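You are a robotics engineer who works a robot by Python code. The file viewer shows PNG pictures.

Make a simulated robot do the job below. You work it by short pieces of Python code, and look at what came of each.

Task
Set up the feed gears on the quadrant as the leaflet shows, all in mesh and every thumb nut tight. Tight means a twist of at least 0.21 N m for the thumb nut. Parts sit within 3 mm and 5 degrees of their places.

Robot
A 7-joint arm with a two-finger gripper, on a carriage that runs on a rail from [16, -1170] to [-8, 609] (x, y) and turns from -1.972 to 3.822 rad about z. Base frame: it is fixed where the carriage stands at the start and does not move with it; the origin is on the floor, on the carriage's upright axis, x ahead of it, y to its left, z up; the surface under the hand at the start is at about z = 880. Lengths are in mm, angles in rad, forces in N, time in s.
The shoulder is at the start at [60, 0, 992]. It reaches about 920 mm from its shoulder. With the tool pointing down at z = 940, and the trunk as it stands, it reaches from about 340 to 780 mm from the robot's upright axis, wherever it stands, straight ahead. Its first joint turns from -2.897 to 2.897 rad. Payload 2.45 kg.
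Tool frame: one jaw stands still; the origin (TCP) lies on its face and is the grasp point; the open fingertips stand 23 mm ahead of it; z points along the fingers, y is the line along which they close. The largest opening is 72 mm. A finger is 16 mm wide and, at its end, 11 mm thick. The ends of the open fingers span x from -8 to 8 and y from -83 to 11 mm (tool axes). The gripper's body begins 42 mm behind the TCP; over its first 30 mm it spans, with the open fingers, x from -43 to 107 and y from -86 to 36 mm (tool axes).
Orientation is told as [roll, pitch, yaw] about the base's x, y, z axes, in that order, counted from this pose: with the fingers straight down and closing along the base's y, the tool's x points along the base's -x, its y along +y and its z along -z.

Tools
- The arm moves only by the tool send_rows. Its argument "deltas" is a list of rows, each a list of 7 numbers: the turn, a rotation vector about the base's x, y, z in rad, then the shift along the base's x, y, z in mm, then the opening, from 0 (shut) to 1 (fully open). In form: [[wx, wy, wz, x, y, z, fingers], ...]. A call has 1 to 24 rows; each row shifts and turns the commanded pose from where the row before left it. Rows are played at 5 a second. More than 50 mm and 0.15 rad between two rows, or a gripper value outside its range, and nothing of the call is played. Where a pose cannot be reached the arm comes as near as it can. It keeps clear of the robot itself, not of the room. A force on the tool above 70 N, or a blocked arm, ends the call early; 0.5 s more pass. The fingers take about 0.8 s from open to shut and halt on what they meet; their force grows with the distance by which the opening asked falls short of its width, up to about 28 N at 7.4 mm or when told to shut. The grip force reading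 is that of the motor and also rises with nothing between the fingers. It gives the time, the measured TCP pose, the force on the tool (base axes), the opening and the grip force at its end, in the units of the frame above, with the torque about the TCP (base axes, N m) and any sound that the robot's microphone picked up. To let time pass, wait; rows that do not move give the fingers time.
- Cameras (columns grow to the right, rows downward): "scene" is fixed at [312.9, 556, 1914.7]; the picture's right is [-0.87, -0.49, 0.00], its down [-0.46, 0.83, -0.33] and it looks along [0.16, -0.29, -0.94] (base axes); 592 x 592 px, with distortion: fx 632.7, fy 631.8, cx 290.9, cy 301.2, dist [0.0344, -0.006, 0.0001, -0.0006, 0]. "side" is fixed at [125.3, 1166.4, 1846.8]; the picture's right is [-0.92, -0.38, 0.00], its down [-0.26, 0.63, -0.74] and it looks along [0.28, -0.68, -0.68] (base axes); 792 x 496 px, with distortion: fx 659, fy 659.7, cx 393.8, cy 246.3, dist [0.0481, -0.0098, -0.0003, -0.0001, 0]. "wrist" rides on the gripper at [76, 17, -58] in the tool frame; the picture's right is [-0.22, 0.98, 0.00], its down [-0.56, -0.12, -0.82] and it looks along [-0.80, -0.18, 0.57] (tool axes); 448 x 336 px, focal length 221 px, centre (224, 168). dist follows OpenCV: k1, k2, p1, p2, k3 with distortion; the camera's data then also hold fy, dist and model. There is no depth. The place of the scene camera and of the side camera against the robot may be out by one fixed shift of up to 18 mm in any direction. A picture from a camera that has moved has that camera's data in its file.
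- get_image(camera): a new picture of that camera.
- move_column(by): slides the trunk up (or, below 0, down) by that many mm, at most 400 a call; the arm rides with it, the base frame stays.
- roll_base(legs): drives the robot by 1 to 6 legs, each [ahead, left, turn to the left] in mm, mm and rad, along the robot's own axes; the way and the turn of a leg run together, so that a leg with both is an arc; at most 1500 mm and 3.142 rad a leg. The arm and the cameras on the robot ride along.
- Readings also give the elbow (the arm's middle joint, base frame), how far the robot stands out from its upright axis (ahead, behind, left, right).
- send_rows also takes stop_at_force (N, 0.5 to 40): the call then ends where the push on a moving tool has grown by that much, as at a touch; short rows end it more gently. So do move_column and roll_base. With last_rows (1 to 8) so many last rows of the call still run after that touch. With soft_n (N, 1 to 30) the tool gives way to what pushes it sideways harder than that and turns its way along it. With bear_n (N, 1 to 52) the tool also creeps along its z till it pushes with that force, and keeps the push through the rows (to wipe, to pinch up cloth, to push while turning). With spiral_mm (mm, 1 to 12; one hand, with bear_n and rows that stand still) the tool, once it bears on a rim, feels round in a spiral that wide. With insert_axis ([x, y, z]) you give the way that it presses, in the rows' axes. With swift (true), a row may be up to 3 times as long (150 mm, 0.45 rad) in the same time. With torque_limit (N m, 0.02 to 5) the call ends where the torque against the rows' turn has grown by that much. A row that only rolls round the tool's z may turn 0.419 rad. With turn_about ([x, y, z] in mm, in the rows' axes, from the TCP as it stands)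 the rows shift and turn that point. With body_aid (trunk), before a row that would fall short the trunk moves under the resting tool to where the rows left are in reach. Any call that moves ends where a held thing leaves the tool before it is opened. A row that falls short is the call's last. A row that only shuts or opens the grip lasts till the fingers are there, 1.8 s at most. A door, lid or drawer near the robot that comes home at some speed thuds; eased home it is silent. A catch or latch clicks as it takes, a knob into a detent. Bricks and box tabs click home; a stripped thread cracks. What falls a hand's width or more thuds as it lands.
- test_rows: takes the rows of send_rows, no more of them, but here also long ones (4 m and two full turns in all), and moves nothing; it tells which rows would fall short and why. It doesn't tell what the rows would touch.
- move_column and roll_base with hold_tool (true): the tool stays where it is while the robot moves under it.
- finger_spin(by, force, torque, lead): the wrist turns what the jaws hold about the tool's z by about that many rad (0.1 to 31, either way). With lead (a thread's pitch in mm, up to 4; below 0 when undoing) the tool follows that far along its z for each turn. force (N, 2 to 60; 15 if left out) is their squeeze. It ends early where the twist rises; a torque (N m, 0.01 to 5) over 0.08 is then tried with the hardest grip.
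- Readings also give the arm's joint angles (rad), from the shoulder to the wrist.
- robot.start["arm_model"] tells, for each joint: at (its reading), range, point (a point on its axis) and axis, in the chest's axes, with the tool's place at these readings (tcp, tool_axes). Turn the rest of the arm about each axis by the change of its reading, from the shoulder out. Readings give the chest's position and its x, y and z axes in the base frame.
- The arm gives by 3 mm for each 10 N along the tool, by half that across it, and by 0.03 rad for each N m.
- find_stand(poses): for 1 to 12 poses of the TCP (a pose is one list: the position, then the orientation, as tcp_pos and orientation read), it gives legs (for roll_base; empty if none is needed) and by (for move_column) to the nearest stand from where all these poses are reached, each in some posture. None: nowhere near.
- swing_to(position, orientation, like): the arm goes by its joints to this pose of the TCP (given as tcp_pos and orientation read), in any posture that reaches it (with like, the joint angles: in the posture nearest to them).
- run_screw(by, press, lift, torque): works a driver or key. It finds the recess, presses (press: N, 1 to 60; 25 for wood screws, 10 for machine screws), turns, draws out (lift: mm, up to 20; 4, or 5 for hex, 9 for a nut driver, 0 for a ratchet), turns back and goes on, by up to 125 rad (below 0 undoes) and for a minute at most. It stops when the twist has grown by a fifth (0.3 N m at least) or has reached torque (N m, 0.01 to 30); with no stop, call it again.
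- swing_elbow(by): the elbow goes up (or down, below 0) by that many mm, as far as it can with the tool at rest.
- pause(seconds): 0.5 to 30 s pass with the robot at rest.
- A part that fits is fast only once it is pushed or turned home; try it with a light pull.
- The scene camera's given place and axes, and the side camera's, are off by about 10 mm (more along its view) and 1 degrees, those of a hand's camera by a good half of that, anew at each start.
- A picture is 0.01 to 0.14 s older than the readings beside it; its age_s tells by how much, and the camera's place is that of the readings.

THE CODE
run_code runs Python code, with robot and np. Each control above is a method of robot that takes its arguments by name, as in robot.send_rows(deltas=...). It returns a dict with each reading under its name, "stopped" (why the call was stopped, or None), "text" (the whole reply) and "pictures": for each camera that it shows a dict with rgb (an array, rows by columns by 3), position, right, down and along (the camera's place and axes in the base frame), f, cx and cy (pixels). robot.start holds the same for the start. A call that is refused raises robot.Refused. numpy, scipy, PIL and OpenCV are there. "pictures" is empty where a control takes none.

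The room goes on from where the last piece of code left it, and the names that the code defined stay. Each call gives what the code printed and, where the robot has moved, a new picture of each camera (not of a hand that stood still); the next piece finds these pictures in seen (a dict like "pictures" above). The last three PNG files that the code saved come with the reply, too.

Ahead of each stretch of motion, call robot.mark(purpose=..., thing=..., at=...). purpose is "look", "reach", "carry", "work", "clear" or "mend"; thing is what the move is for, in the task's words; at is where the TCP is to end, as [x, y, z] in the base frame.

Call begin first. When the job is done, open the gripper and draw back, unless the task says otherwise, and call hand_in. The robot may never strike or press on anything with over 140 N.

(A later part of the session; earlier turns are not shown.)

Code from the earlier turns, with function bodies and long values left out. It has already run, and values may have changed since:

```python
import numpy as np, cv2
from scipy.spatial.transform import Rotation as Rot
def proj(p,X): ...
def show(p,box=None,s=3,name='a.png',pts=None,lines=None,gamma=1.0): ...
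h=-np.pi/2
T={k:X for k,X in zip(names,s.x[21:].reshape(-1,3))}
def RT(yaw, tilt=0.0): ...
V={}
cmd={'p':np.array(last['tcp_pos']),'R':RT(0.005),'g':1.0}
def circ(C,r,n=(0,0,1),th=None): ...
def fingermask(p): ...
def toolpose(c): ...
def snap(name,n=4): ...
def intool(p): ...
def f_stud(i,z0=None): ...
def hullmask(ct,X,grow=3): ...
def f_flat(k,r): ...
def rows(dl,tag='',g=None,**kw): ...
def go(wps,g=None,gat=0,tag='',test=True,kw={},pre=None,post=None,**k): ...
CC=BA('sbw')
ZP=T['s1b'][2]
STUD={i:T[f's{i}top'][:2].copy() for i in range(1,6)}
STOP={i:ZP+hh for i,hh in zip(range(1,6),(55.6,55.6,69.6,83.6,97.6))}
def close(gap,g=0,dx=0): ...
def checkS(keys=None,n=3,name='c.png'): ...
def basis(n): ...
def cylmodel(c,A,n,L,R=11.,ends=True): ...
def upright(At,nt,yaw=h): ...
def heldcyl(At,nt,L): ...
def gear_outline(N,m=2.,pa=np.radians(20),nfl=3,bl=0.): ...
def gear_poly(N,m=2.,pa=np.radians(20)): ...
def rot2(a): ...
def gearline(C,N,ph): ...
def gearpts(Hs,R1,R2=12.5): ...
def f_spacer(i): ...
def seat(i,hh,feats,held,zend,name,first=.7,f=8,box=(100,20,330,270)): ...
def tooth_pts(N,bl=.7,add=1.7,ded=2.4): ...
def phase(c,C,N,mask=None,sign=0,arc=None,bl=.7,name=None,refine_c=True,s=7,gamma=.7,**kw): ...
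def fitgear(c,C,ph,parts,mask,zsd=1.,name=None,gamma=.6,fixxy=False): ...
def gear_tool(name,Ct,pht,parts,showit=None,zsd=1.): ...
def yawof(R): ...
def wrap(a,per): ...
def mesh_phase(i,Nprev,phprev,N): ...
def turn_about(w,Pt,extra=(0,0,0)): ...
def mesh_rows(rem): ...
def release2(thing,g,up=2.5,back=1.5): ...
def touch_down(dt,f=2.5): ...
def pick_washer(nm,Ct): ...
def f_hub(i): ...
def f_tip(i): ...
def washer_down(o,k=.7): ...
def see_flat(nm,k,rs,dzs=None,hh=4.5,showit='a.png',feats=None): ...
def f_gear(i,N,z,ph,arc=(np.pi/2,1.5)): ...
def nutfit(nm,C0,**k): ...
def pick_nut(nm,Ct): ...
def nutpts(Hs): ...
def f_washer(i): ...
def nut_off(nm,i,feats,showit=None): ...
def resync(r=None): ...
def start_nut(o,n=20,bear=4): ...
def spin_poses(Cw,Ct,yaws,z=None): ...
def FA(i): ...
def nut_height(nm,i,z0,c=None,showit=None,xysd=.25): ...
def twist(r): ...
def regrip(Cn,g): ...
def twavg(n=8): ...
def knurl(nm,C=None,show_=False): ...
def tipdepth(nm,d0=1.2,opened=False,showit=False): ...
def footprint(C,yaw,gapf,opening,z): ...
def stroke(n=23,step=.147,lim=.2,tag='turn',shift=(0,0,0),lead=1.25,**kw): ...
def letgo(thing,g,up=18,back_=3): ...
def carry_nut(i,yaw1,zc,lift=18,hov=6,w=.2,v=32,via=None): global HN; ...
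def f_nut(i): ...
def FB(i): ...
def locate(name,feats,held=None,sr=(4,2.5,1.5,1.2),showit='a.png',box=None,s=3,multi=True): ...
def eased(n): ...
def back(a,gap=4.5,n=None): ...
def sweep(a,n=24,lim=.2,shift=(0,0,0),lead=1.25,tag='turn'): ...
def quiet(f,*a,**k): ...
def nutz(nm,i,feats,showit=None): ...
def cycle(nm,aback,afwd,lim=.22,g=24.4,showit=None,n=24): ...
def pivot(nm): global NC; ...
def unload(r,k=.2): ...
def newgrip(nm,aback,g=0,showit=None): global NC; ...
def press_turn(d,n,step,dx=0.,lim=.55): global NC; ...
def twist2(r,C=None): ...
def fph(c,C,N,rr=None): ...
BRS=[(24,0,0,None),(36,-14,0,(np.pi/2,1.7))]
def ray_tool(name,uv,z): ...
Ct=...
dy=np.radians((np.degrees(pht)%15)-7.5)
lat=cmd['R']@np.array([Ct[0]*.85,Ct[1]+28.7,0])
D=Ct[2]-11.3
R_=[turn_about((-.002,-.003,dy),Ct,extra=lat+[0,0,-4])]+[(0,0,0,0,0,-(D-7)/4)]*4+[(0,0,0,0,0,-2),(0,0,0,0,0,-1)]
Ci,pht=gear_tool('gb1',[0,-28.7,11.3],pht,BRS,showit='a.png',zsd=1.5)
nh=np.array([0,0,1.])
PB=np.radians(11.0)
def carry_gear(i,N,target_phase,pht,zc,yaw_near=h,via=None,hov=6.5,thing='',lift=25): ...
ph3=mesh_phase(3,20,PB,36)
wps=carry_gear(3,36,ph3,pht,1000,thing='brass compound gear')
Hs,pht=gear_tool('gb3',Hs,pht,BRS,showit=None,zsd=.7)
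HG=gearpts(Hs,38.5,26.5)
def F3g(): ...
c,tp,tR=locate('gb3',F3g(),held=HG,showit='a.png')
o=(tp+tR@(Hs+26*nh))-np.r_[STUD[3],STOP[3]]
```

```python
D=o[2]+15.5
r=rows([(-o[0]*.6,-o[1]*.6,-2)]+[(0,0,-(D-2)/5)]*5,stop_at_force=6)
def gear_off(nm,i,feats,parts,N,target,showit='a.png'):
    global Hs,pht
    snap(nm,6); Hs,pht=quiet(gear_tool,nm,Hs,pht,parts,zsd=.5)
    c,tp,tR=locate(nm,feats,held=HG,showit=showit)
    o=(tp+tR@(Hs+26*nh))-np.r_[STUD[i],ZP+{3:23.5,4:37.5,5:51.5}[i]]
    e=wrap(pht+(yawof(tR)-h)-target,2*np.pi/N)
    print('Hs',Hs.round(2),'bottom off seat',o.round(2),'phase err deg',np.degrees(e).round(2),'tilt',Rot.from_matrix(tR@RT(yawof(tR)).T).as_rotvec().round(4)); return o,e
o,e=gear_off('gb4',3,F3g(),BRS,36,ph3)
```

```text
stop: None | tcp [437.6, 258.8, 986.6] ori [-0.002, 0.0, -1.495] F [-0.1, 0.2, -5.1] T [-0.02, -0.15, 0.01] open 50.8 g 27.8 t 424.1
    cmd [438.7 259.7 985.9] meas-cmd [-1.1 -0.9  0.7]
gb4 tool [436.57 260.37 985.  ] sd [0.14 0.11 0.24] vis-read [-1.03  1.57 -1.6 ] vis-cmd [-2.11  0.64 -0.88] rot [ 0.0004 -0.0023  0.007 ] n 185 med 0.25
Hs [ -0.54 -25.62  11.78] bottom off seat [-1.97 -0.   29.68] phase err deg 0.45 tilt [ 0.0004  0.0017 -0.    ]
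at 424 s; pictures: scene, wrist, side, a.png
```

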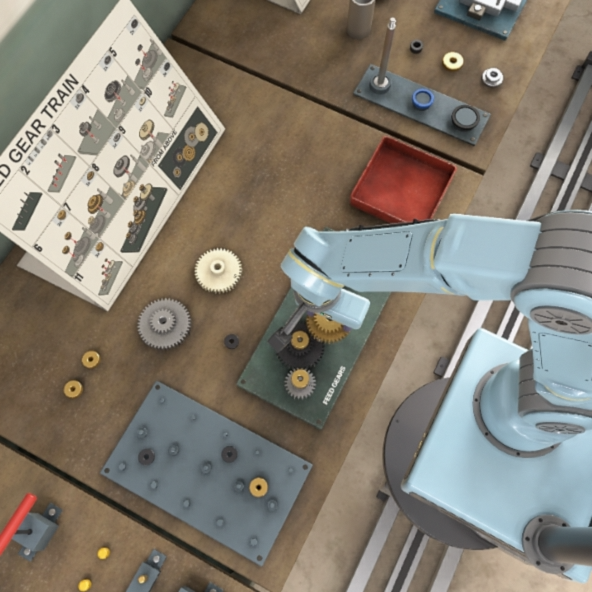

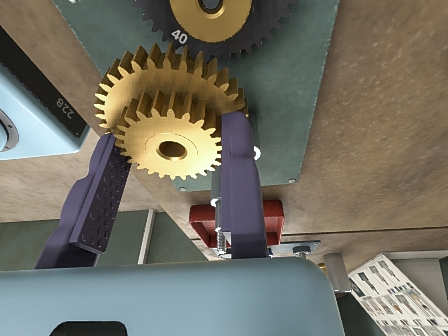

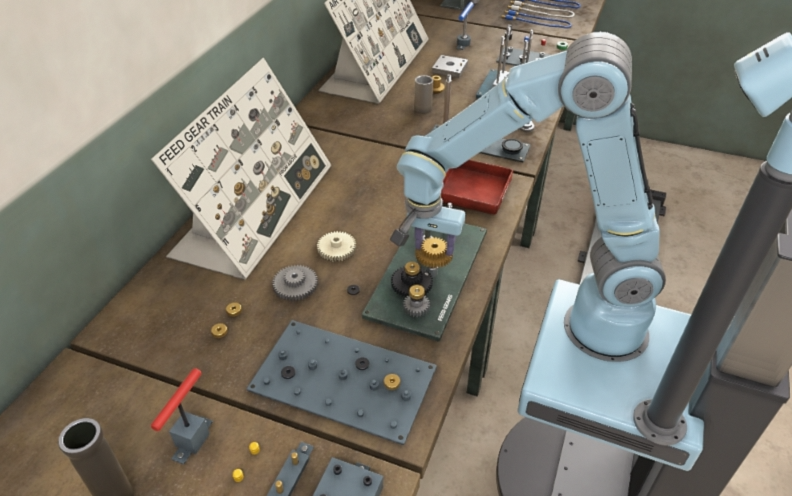

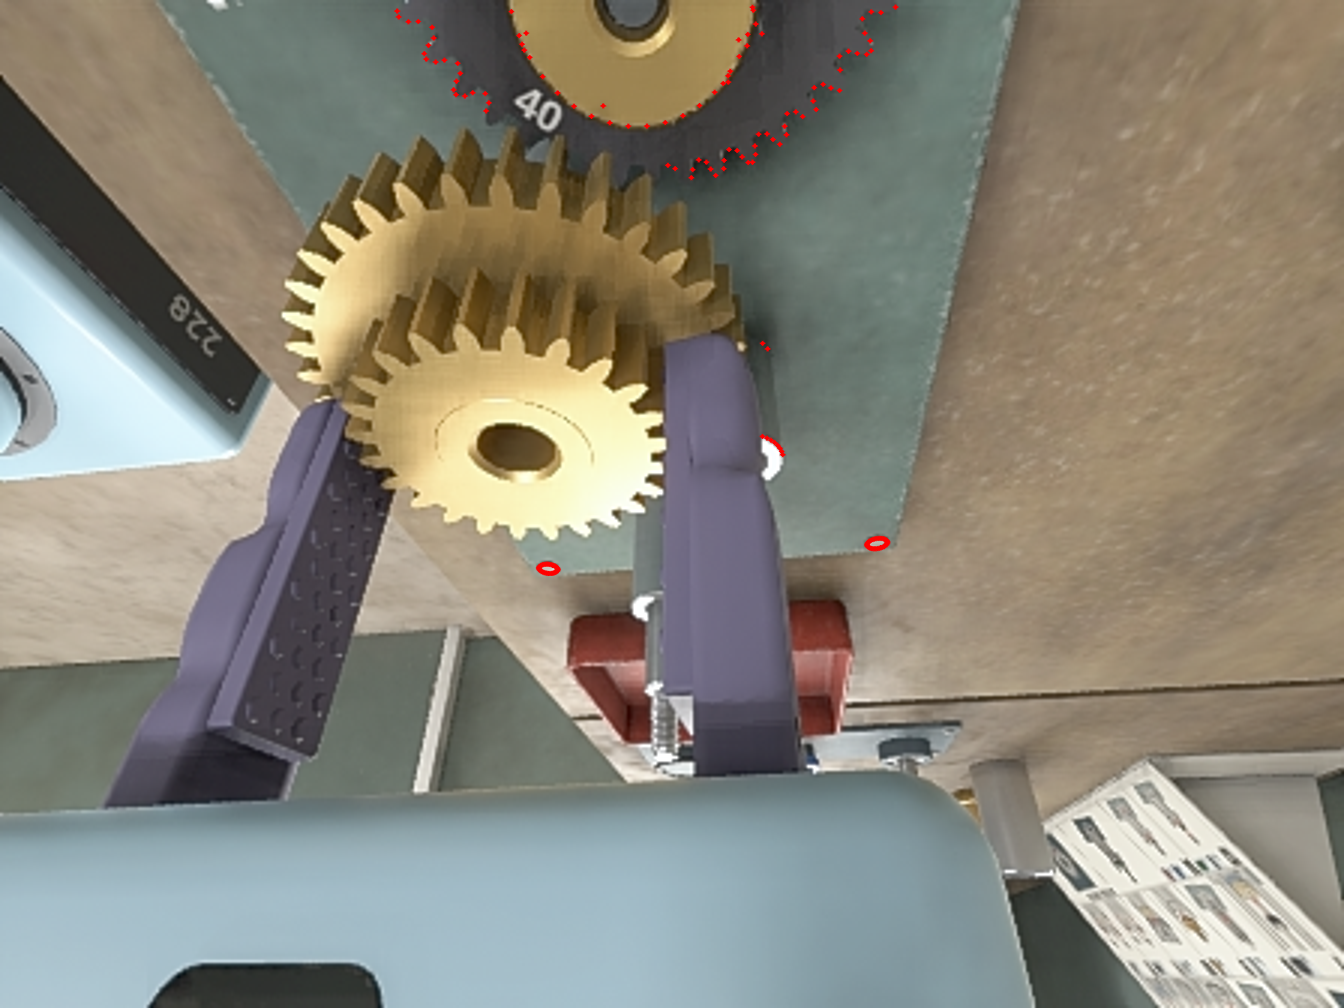

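```python
r=rows([turn_about((0,0,-e*.8),Hs+[0,0,26],extra=(-o[0]*.75,-o[1]*.75,-.6)),(0,0,0,0,0,-.7)],stop_at_force=6)
o,e=gear_off('gb5',3,F3g(),BRS,36,ph3,showit=None)
```

```text
stop: None | tcp [438.5, 260.6, 986.1] ori [-0.005, 0.007, -1.506] F [0.1, 0.3, -4.3] T [0.0, -0.16, -0.01] open 50.8 g 27.8 t 424.9
    cmd [440.2 259.6 984.6] meas-cmd [-1.7  1.   1.5]
gb5 tool [437.34 260.24 984.94] sd [0.15 0.11 0.26] vis-read [-1.16 -0.36 -1.16] vis-cmd [-2.83  0.66  0.37] rot [0.0046 0.0009 0.0045] n 186 med 0.26
Hs [ -0.54 -25.61  11.77] bottom off seat [-1.33  0.25 29.7 ] phase err deg -0.05 tilt [ 0.0046  0.0049 -0.    ]
at 425 s; pictures: scene, wrist, side
```

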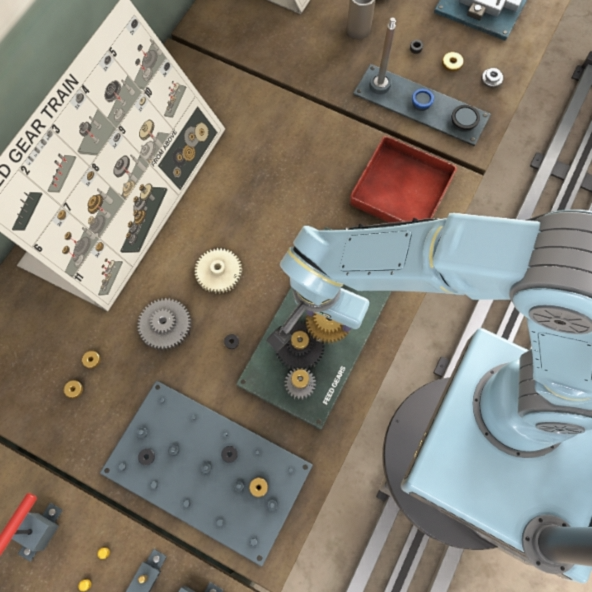

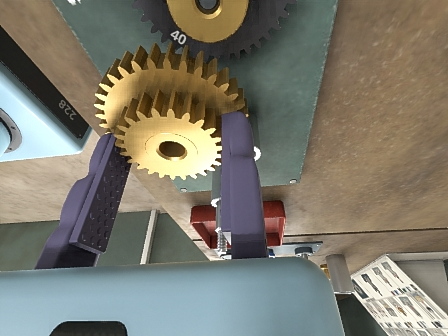

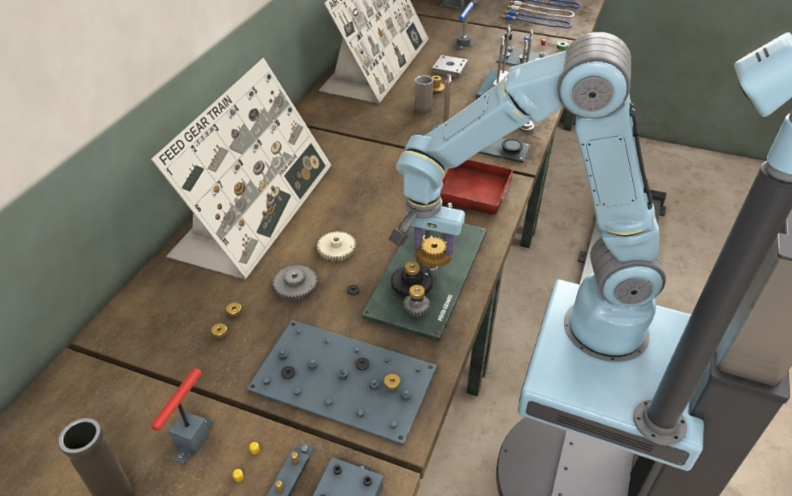

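```python
R_=mesh_rows(o[2]); R_[0]=(-o[0]*.8,-o[1]*.6,R_[0][2])
r=rows(R_,stop_at_force=9)
o,e=gear_off('gb6',3,F3g(),BRS,36,ph3,showit='a.png')
```

```text
stop: stopped in row 6: the force on the tool changed by as much as was asked; the commanded pose now lies on the ro | tcp [439.6, 259.5, 980.7] ori [-0.005, 0.007, -1.506] F [0.2, -0.3, -4.6] T [0.01, -0.07, 0.02] open 50.8 g 28.0 t 426.6
    cmd [441.2 259.4 980.7] meas-cmd [-1.6  0.1  0. ]
gb6 tool [439.11 260.35 980.72] sd [0.14 0.11 0.26] vis-read [-0.49  0.85  0.02] vis-cmd [-2.12  0.92  0.02] rot [0.0042 0.0009 0.0035] n 179 med 0.29
Hs [ -0.5  -25.59  11.75] bottom off seat [ 0.46  0.4  25.51] phase err deg -0.12 tilt [ 0.0042  0.0049 -0.    ]
at 427 s; pictures: scene, wrist, side, a.png
```

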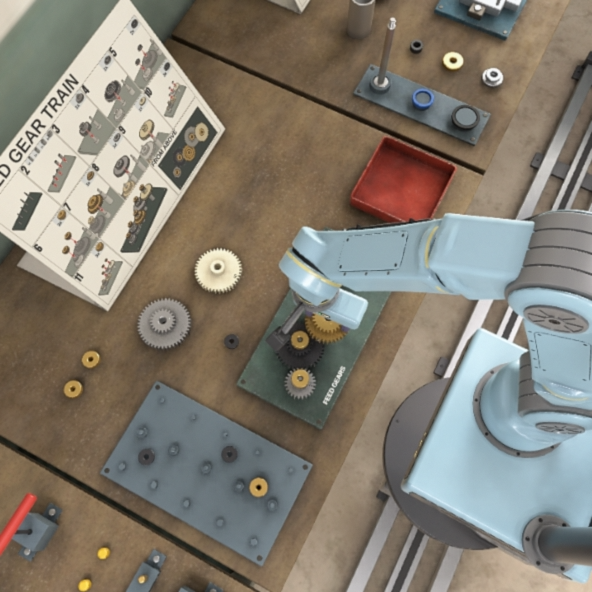

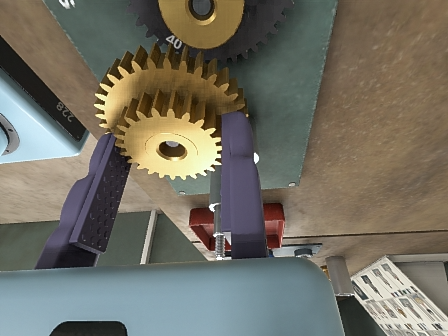

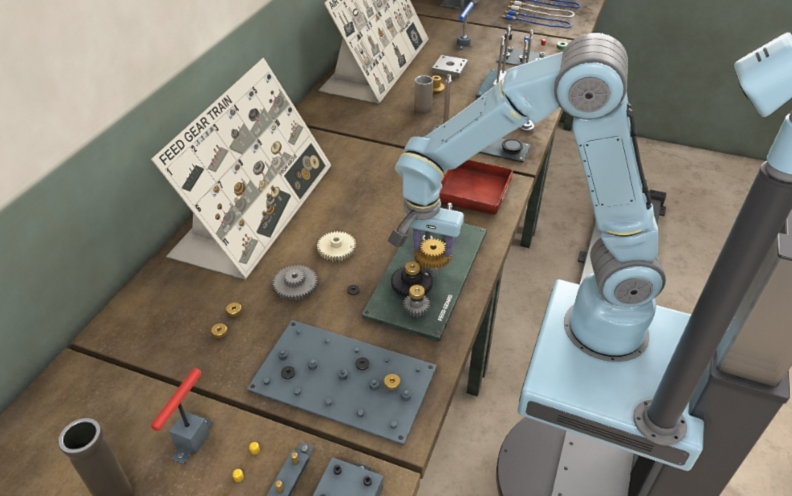

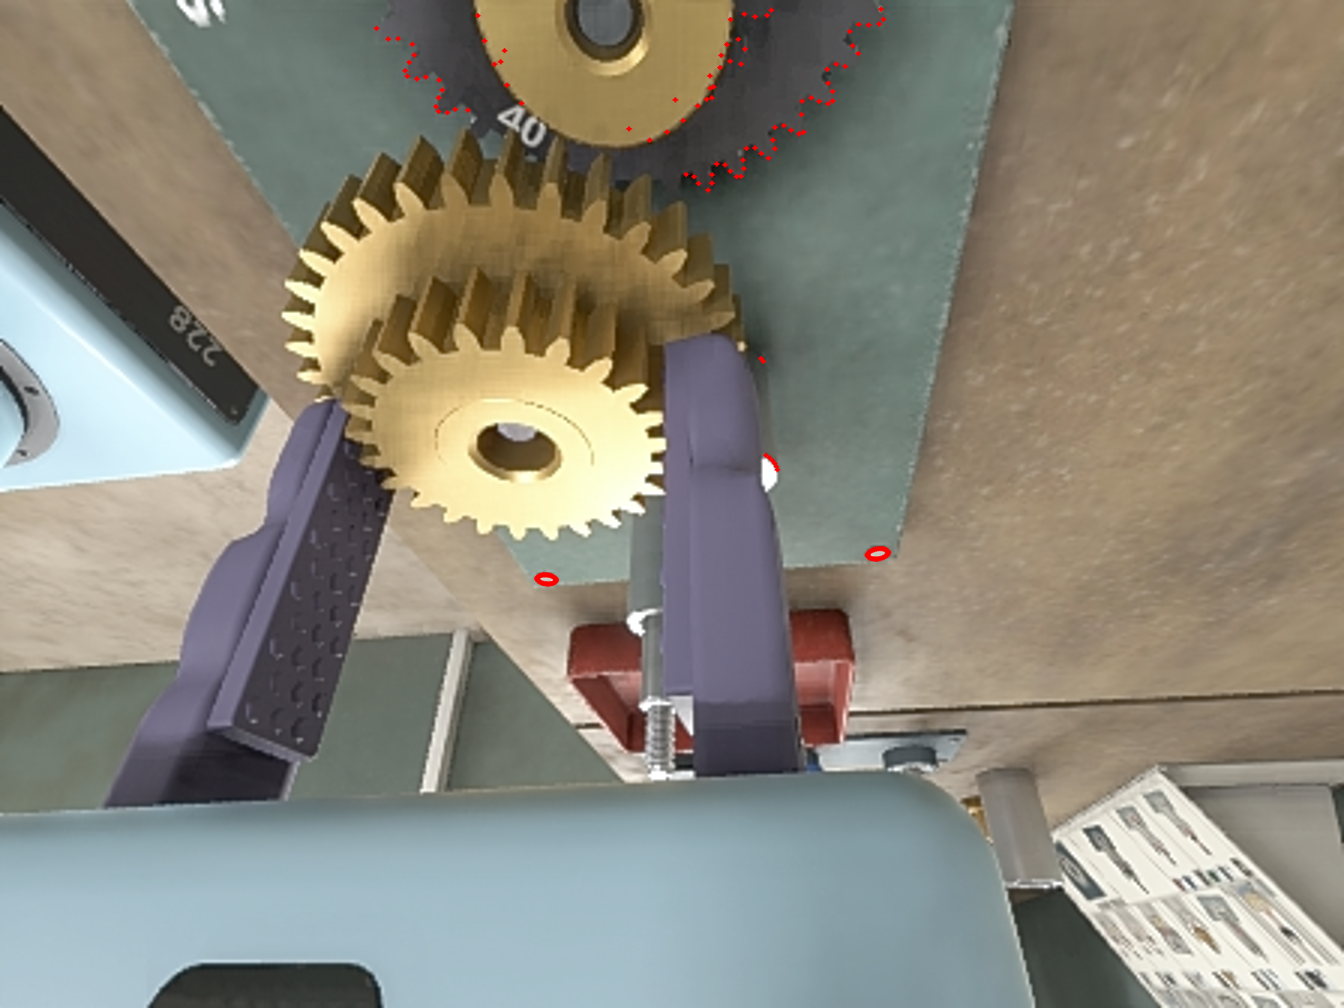

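```python
R_=[(-.6,-.55,0),(0,0,-.8),(0,0,-1.2)]+mesh_rows(o[2]-2)
r=rows(R_,stop_at_force=10)
o,e=gear_off('gb7',3,F3g(),BRS,36,ph3,showit='a.png')
```

```text
stop: stopped in row 18: the force on the tool changed by as much as was asked; the commanded pose now lies on the r | tcp [440.0, 258.7, 956.9] ori [-0.007, 0.004, -1.506] F [-0.3, -1.2, -6.4] T [-0.03, -0.12, -0.01] open 50.8 g 27.8 t 431.1
    cmd [440.6 258.9 956.9] meas-cmd [-0.6 -0.2  0. ]
gb7 tool [438.55 259.7  955.36] sd [0.1 0.1 0.2] vis-read [-1.45  1.   -1.54] vis-cmd [-2.08  0.82 -1.54] rot [0.0042 0.0016 0.0031] n 160 med 0.33
Hs [ -0.5  -25.57  11.75] bottom off seat [-0.11 -0.23  0.16] phase err deg -0.08 tilt [ 0.0042  0.0056 -0.    ]
at 431 s; pictures: scene, wrist, side, a.png
```

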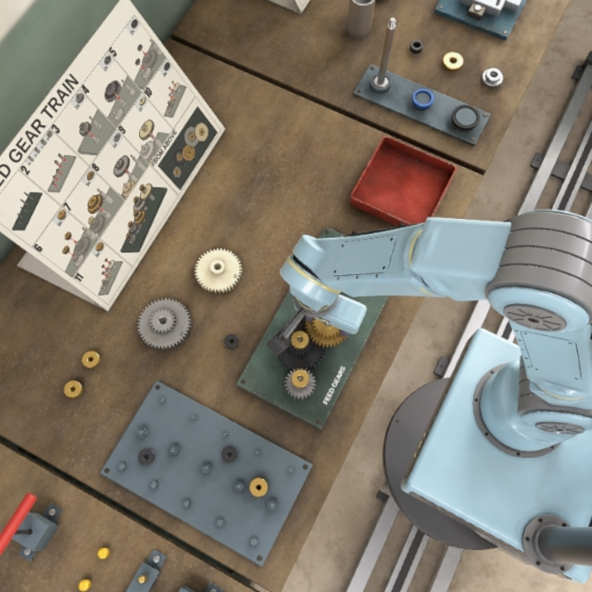

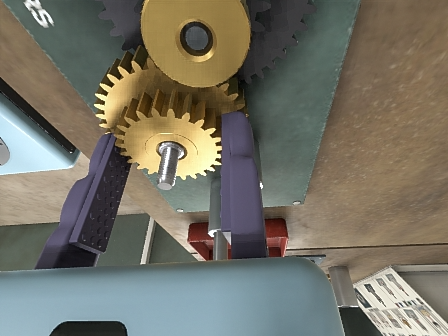

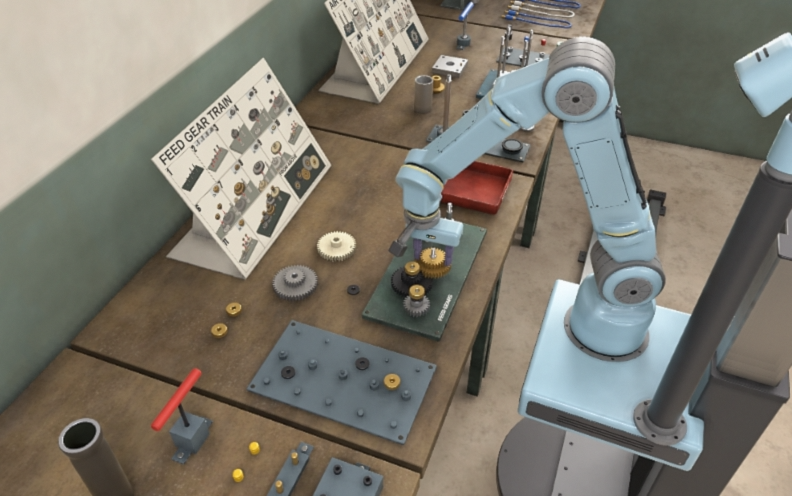

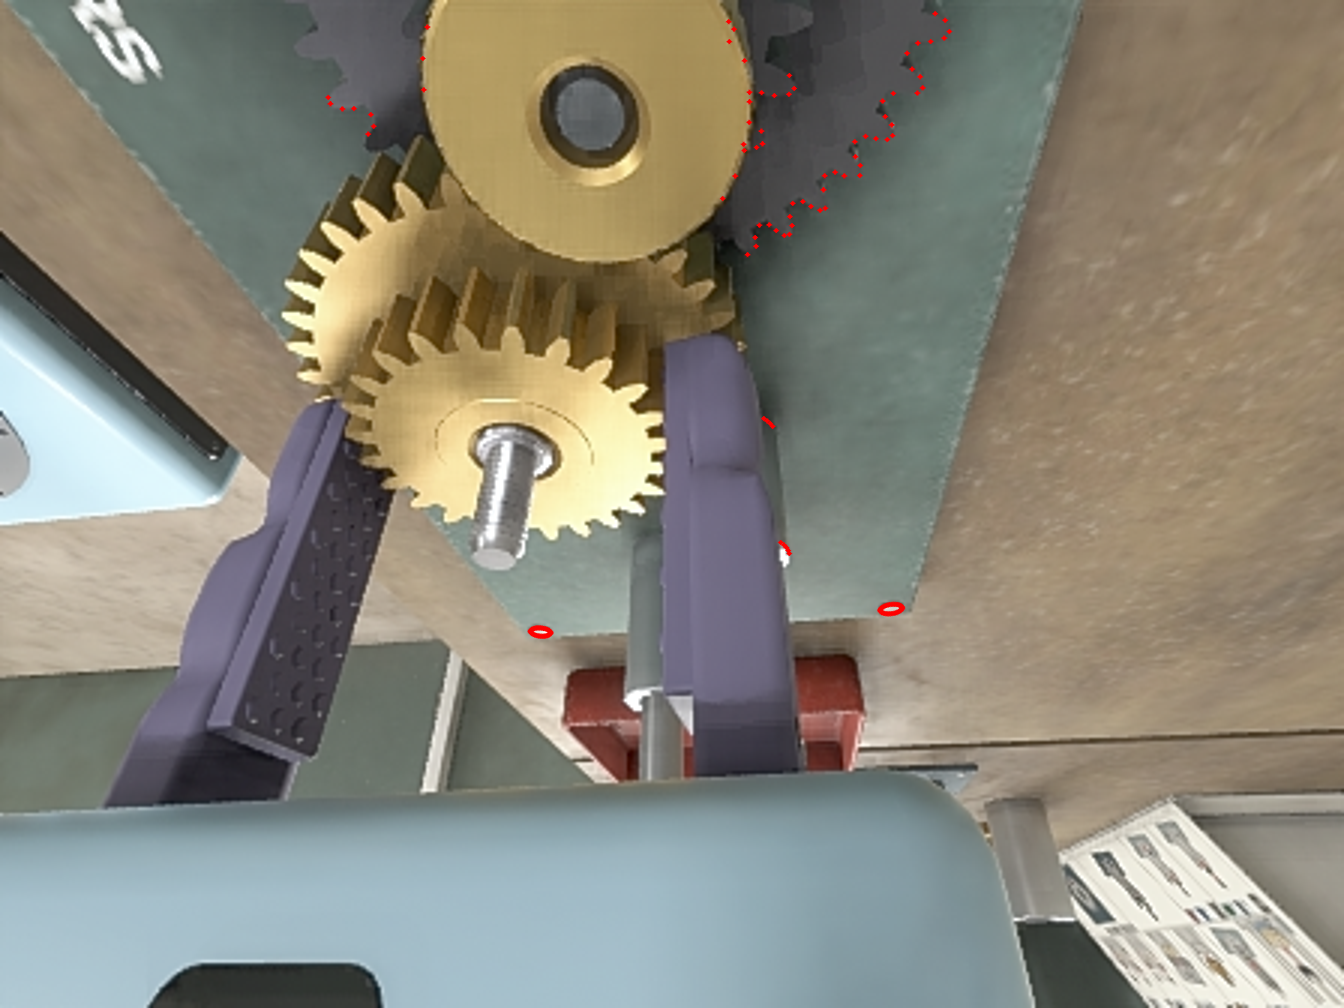

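```python
PH3=pht+(yawof(toolpose(CC['gb7'])[1])-h);print('brass phase',np.degrees(PH3)%30)
Sn,Dn=checkS(['ggrey','gwhite','wA'])
Cg=T['ggrey'].copy();print(Cg,fph(Sn,Cg,20),fph(Sn,Cg-[0,0,14],44),fph(Sn,T['gwhite']-[0,0,14],40))
u=proj(Sn,Cg)[0];show(Sn,box=(u[0]-32,u[1]-32,u[0]+32,u[1]+32),s=11,lines=[proj(Sn,circ(Cg,22)),proj(Sn,circ(Cg-[0,0,14],46))],name='a.png')
php=np.radians(fph(Sn,Cg,20)[0])
cands=php+np.pi/20+np.arange(-20,20)*np.pi/10-np.pi/2; yg=cands[np.argmin(abs(cands-h))];print('yaw',yg)
r=letgo('brass compound gear',58,up=24,back_=2.5)
R=RT(yg);P=Cg+R[:,1]*24.7+[0,0,11.5+27]
robot.mark(purpose='reach',thing='grey compound gear',at=(P-[0,0,27]).round(1).tolist())
p0=cmd['p'].copy()
r=go([(p0+[4,2,24],None),(np.r_[p0[:2]*.6+P[:2]*.4,1005],R),(np.r_[P[:2],P[2]+30],R),(P,R)],g=56,gat=4,v=38,blend=30)
snap('gg0'); show(V['gg0'],box=(80,0,300,190),s=5,name='b.png',gamma=.8)
```

```text
brass phase 26.57021032997568
{'ggrey': [1.0, 1.0], 'gwhite': [0.99, 1.0], 'wA': [0.99, 0.99]}
[664.73811025 378.48707957 905.81618921] (np.float64(13.889334391480205), np.float64(0.1942163186637162)) (np.float64(4.437918217462961), np.float64(0.28124136151395673)) (np.float64(5.537282459681437), np.float64(0.2884993139609955))
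yaw -1.4854613434325736
 stop: None | tcp [443.8, 257.7, 979.9] ori [-0.007, 0.004, -1.506] F [0.3, -0.7, -0.3] T [-0.02, 0.03, 0.02] open 57.5 g 0.1 t 432.6
    cmd [443.1 259.  980.9] meas-cmd [ 0.7 -1.3 -1. ]
 stop: None | tcp [687.7, 379.2, 941.7] ori [0.002, -0.001, -1.484] F [-0.9, -1.3, 0.3] T [-0.01, 0.02, -0.01] open 55.6 g 0.0 t 434.9
    cmd [689.3 380.6 944.3] meas-cmd [-1.6 -1.4 -2.6]
    q [-0.358, 0.906, -0.18, 1.066, -0.243, 1.393, 1.281] trunk [-474.0, 116.0]
at 435 s; pictures: scene, wrist, side, a.png, b.png
```

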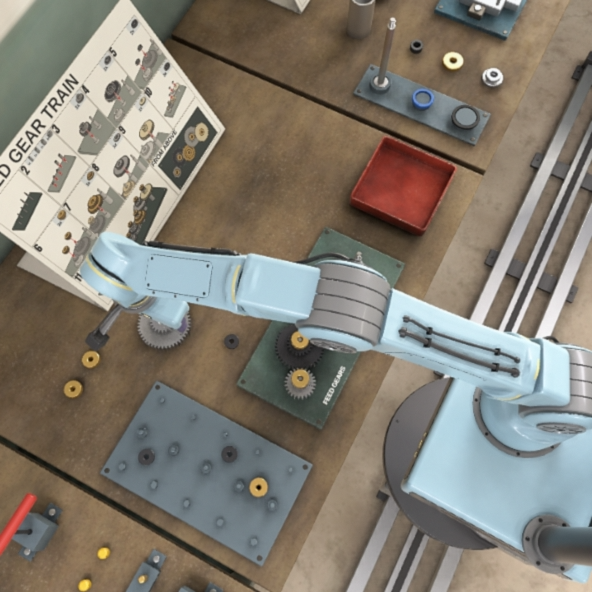

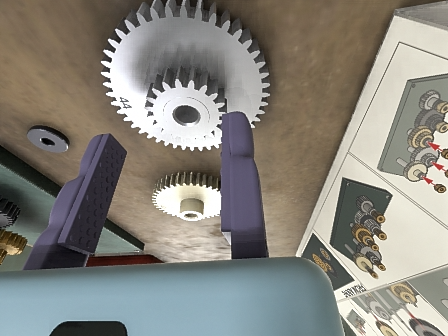

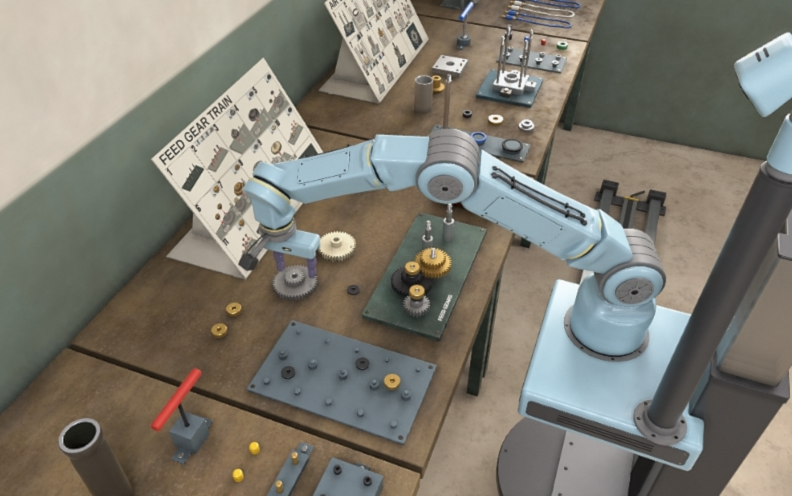

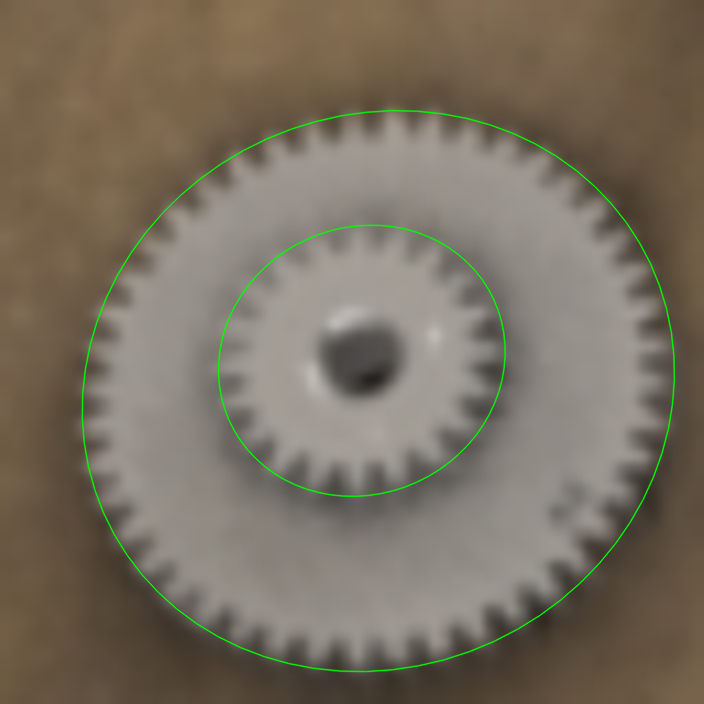

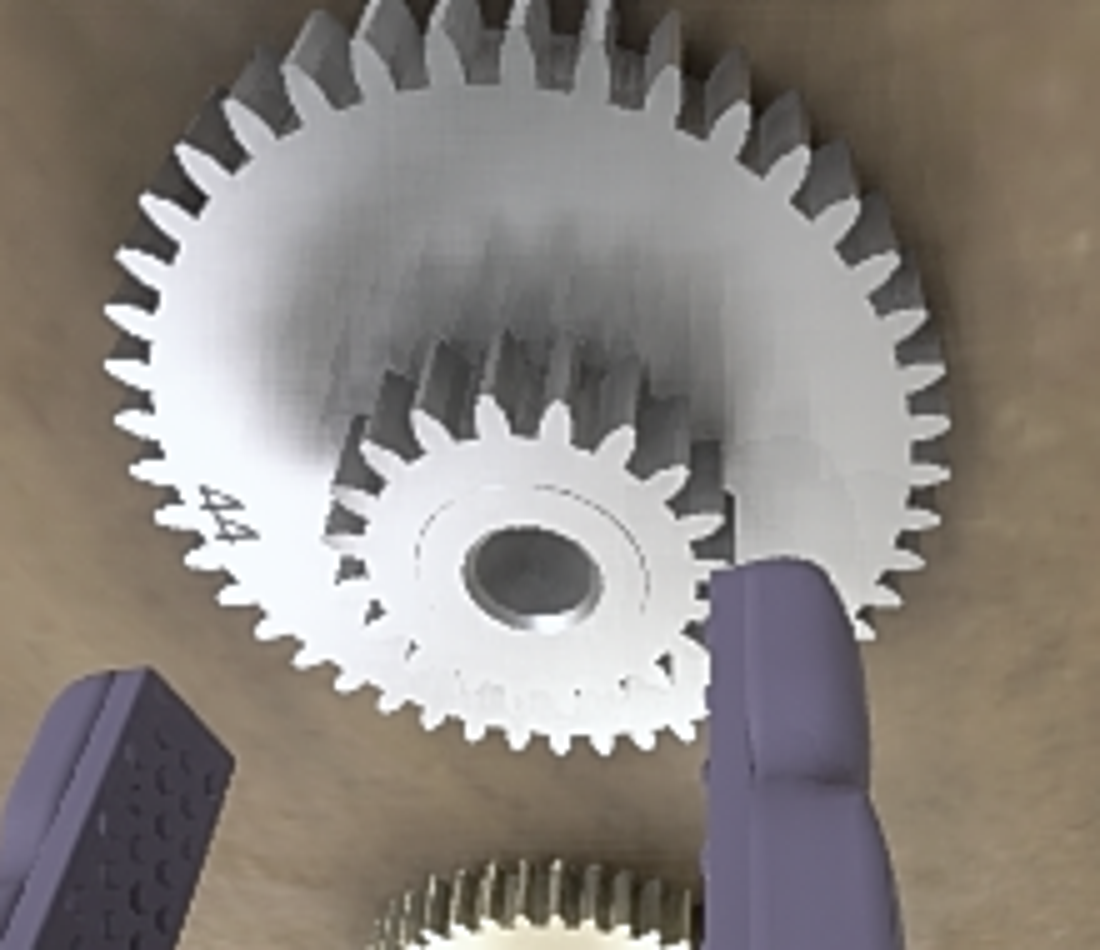

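```python
GRY=[(20,0,0,(np.pi/2,1.6)),(44,-14,0,(np.pi/2,2.1))]
Ct,pht=gear_tool('gg0',ray_tool('gg0',np.array([186.,114.5]),36.5),np.radians(-3.85)-(yawof(cmd['R'])-h),GRY,zsd=3.,showit='a.png')
print(np.degrees(pht)%18)
```

```text
gear [-20.62  -0.51 -35.18] moved [0.35 0.36 1.32] phase -8.53 score 0.796
  in tool [ -0.51 -20.62  35.18]
9.470583283506627
at 435 s; pictures: a.png
```

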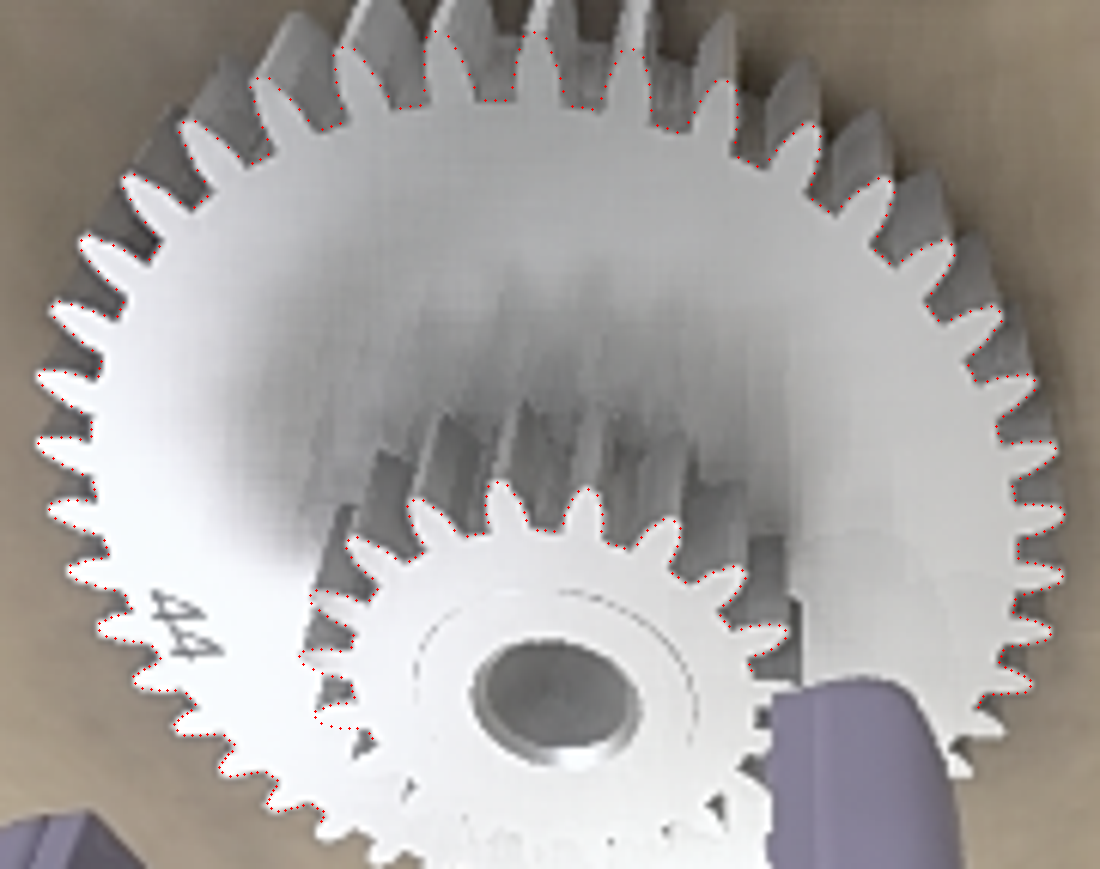

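```python
dy=np.radians((np.degrees(pht)%18)-9); 
lat=cmd['R']@np.array([Ct[0]*.85,Ct[1]+24.8,0])
D=Ct[2]-11.3
R_=[turn_about((0,0,dy),Ct,extra=lat+[0,0,-3])]+[(0,0,0,0,0,-(D-6)/4)]*4+[(0,0,0,0,0,-2),(0,0,0,0,0,-1)]
r=rows(R_,stop_at_force=3); pht-=dy
snap('gg1'); Ci,pht=gear_tool('gg1',[0,-24.6,11.3],pht,GRY,showit='a.png',zsd=1.5)
```

```text
stop: None | tcp [691.9, 381.9, 917.4] ori [0.004, 0.0, -1.477] F [0.0, 1.1, 0.4] T [0.01, -0.02, -0.02] open 55.6 g 0.0 t 436.6
    cmd [693.5 380.7 920.4] meas-cmd [-1.6  1.2 -3. ]
gear [-25.45  -1.05 -11.39] moved [-0.85 -1.05 -0.09] phase -8.94 score 0.779
  in tool [ -1.05 -25.45  11.39]
at 437 s; pictures: scene, wrist, side, a.png
```

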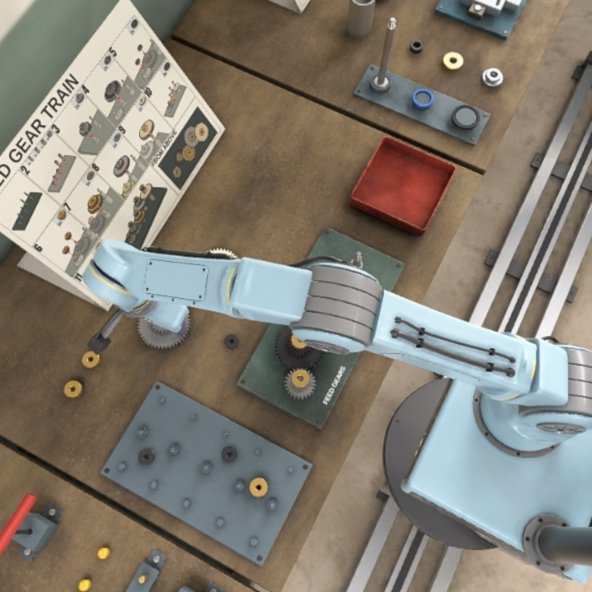

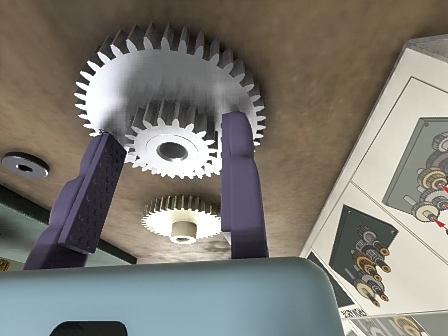

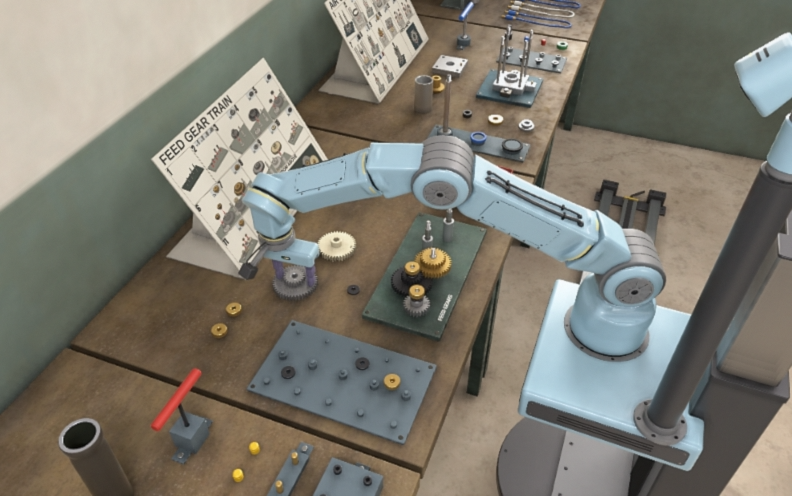

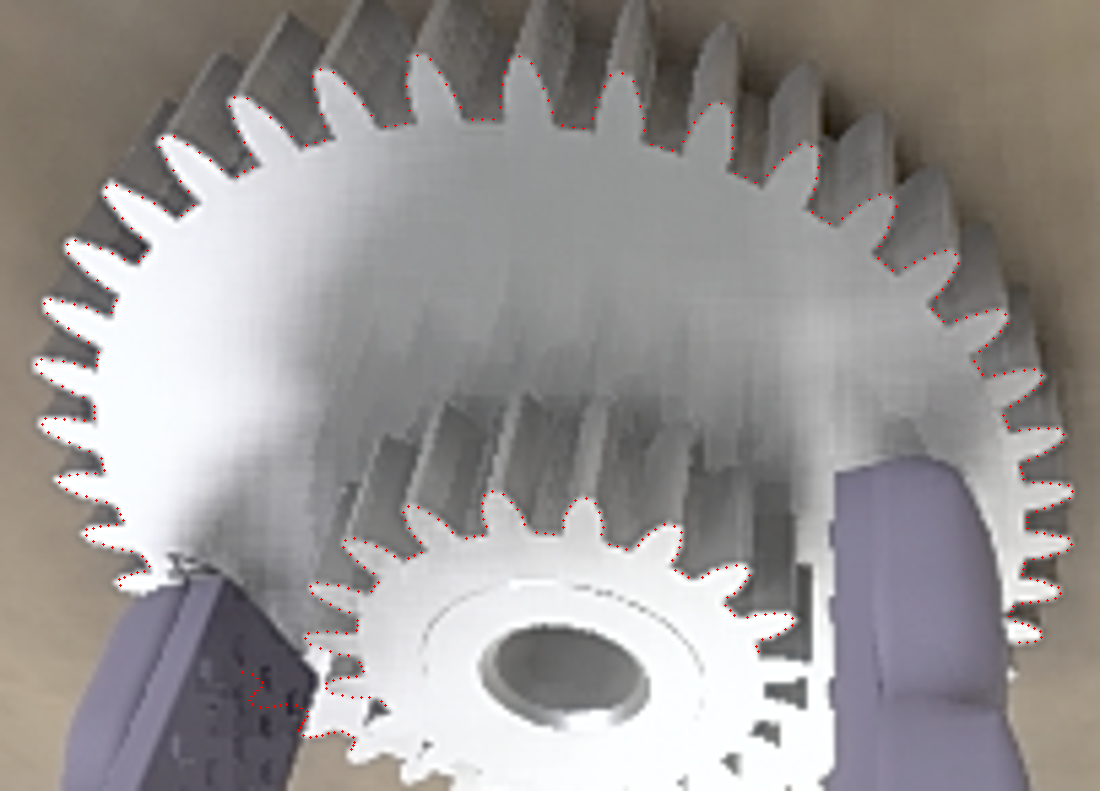

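```python
r=close(-Ci[1]-21.8,dx=Ci[0]*.6); assert 41<r['opening']<45
snap('gg2',6); Hs,pht=gear_tool('gg2',[-.3,-21.6,11.4],pht,GRY,showit=None,zsd=1.)
ph4=mesh_phase(4,24,PH3,44);print(np.degrees(ph4)%(360/44))
wps=carry_gear(4,44,ph4,pht,1004,thing='grey compound gear')
for p,R in wps: print(p.round(1))
r=go(wps,v=32,w=.12,blend=30)
HG=gearpts(Hs,46.5,22.5)
def F4g():
    return f_nut(2)+f_tip(3)+f_gear(3,24,ZP+49.5,PH3,(0,3.2))+f_gear(3,36,ZP+35.5,PH3,(np.pi,1.3))+f_gear(3,36,ZP+35.5,PH3,(-.3,.8))+f_tip(5)+f_spacer(5)+[f_flat('q3',4.1),f_flat('q4',4.1),f_flat('wA',13)]
o,e=gear_off('gg3',4,F4g(),GRY,44,ph4)
```

```text
stop: None | tcp [688.0, 379.2, 918.1] ori [0.002, 0.0, -1.475] F [-0.8, -1.2, -0.7] T [0.07, -0.24, -0.03] open 43.0 g 28.2 t 437.7
    ['mean force: [0.15, -0.25, 0.47]']
    cmd [689.9 379.7 920.4] meas-cmd [-1.9 -0.5 -2.3]
gear [-21.56  -0.05 -11.3 ] moved [0.04 0.25 0.1 ] phase -8.97 score 0.826
  in tool [ -0.05 -21.56  11.3 ]
1.615084267849321
yaw -1.5289
[689.9 379.7 945.4]
[ 623.3  325.4 1041.3]
[ 467.8  199.  1045.4]
[ 467.8  199.  1021.4]
 stop: None | tcp [464.4, 199.4, 1019.4] ori [0.0, 0.002, -1.524] F [0.4, -0.6, -6.7] T [0.01, -0.13, 0.01] open 43.0 g 27.9 t 441.0
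    cmd [ 467.8  199.  1021.4] meas-cmd [-3.4  0.4 -2. ]
    q [-0.236, 0.248, -0.281, 2.014, -0.19, 1.04, 1.157] trunk [-474.0, 116.0]
gg3 tool [ 464.82  200.88 1019.44] sd [0.2  0.19 0.23] vis-read [0.42 1.48 0.04] vis-cmd [-3.03  1.9  -1.96] rot [-0.0002 -0.0056  0.0044] n 97 med 0.16
Hs [ -0.09 -21.55  11.31] bottom off seat [-2.41  1.15 50.51] phase err deg 0.27 tilt [-0.0002 -0.0016 -0.    ]
at 441 s; pictures: scene, wrist, side, a.png
```

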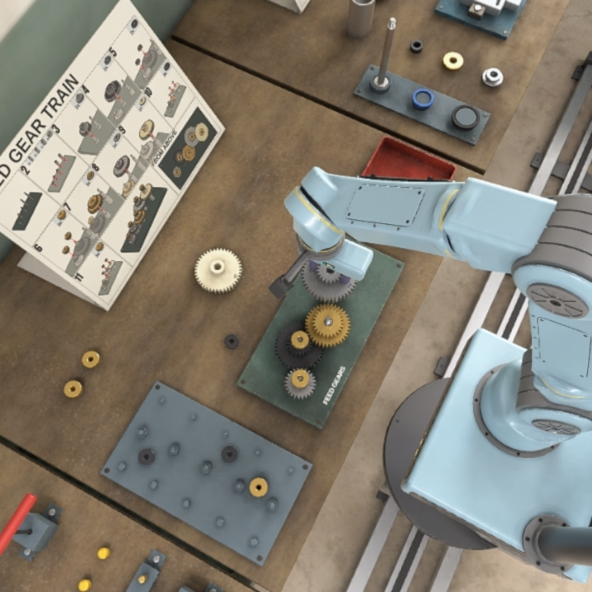

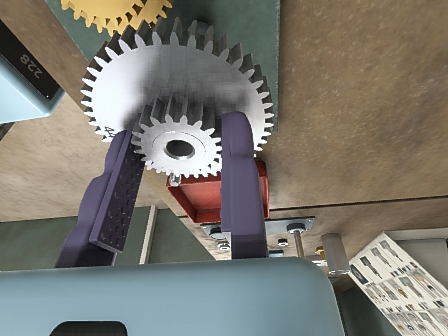

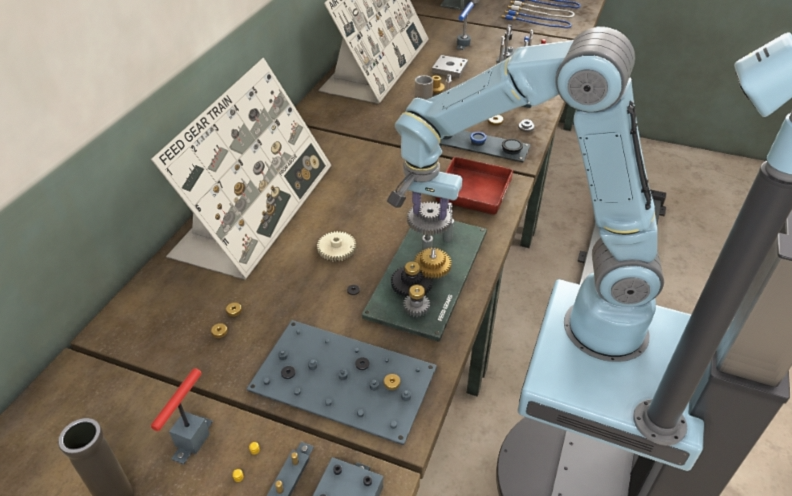

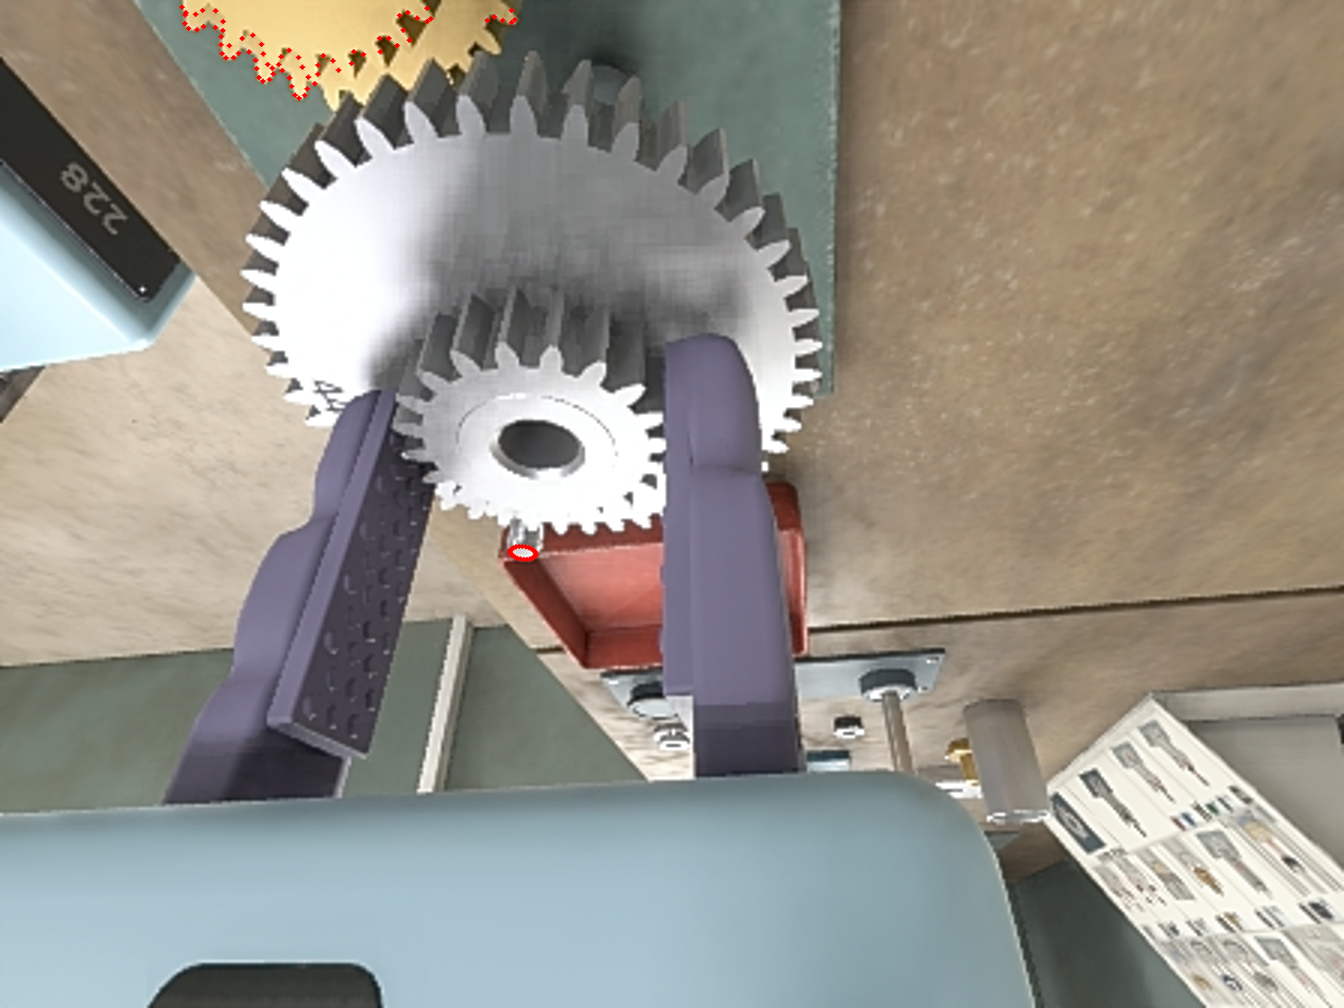

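```python
D=o[2]-30.2
r=rows([turn_about((0,.003,-e*.7),Hs+[0,0,26],extra=(-o[0]*.8,-o[1]*.8,-1.2)),(0,0,0,0,0,-1.5)]+[(0,0,0,0,0,-(D-2.7)/5)]*5,stop_at_force=6)
o,e=gear_off('gg4',4,F4g(),GRY,44,ph4)
c=CC['gg4'];m=fingermask(V['gg4'])|hullmask(intool(V['gg4']),HG)
fitgear(c,np.r_[STUD[3],ZP+49.5],PH3,[(24,0,0,None)],m,fixxy=True)
```

```text
stop: None | tcp [467.5, 197.9, 997.9] ori [-0.01, 0.006, -1.523] F [0.7, -0.2, -6.4] T [-0.01, -0.15, -0.03] open 43.0 g 28.2 t 442.9
    cmd [ 469.9  198.  1001. ] meas-cmd [-2.4 -0.1 -3.1]
gg4 tool [468.03 199.92 997.88] sd [0.21 0.15 0.22] vis-read [ 0.53  2.02 -0.02] vis-cmd [-1.86  1.93 -3.14] rot [0.005  0.0002 0.0071] n 111 med 0.22
Hs [ -0.05 -21.55  11.28] bottom off seat [ 0.48  0.43 29.18] phase err deg 0.22 tilt [ 0.0049  0.0072 -0.    ]
gear [413.03 257.82 943.58] moved [ 0.06 -0.1  -0.  ] phase -63.71 score 0.523
at 443 s; pictures: scene, wrist, side, a.png
```

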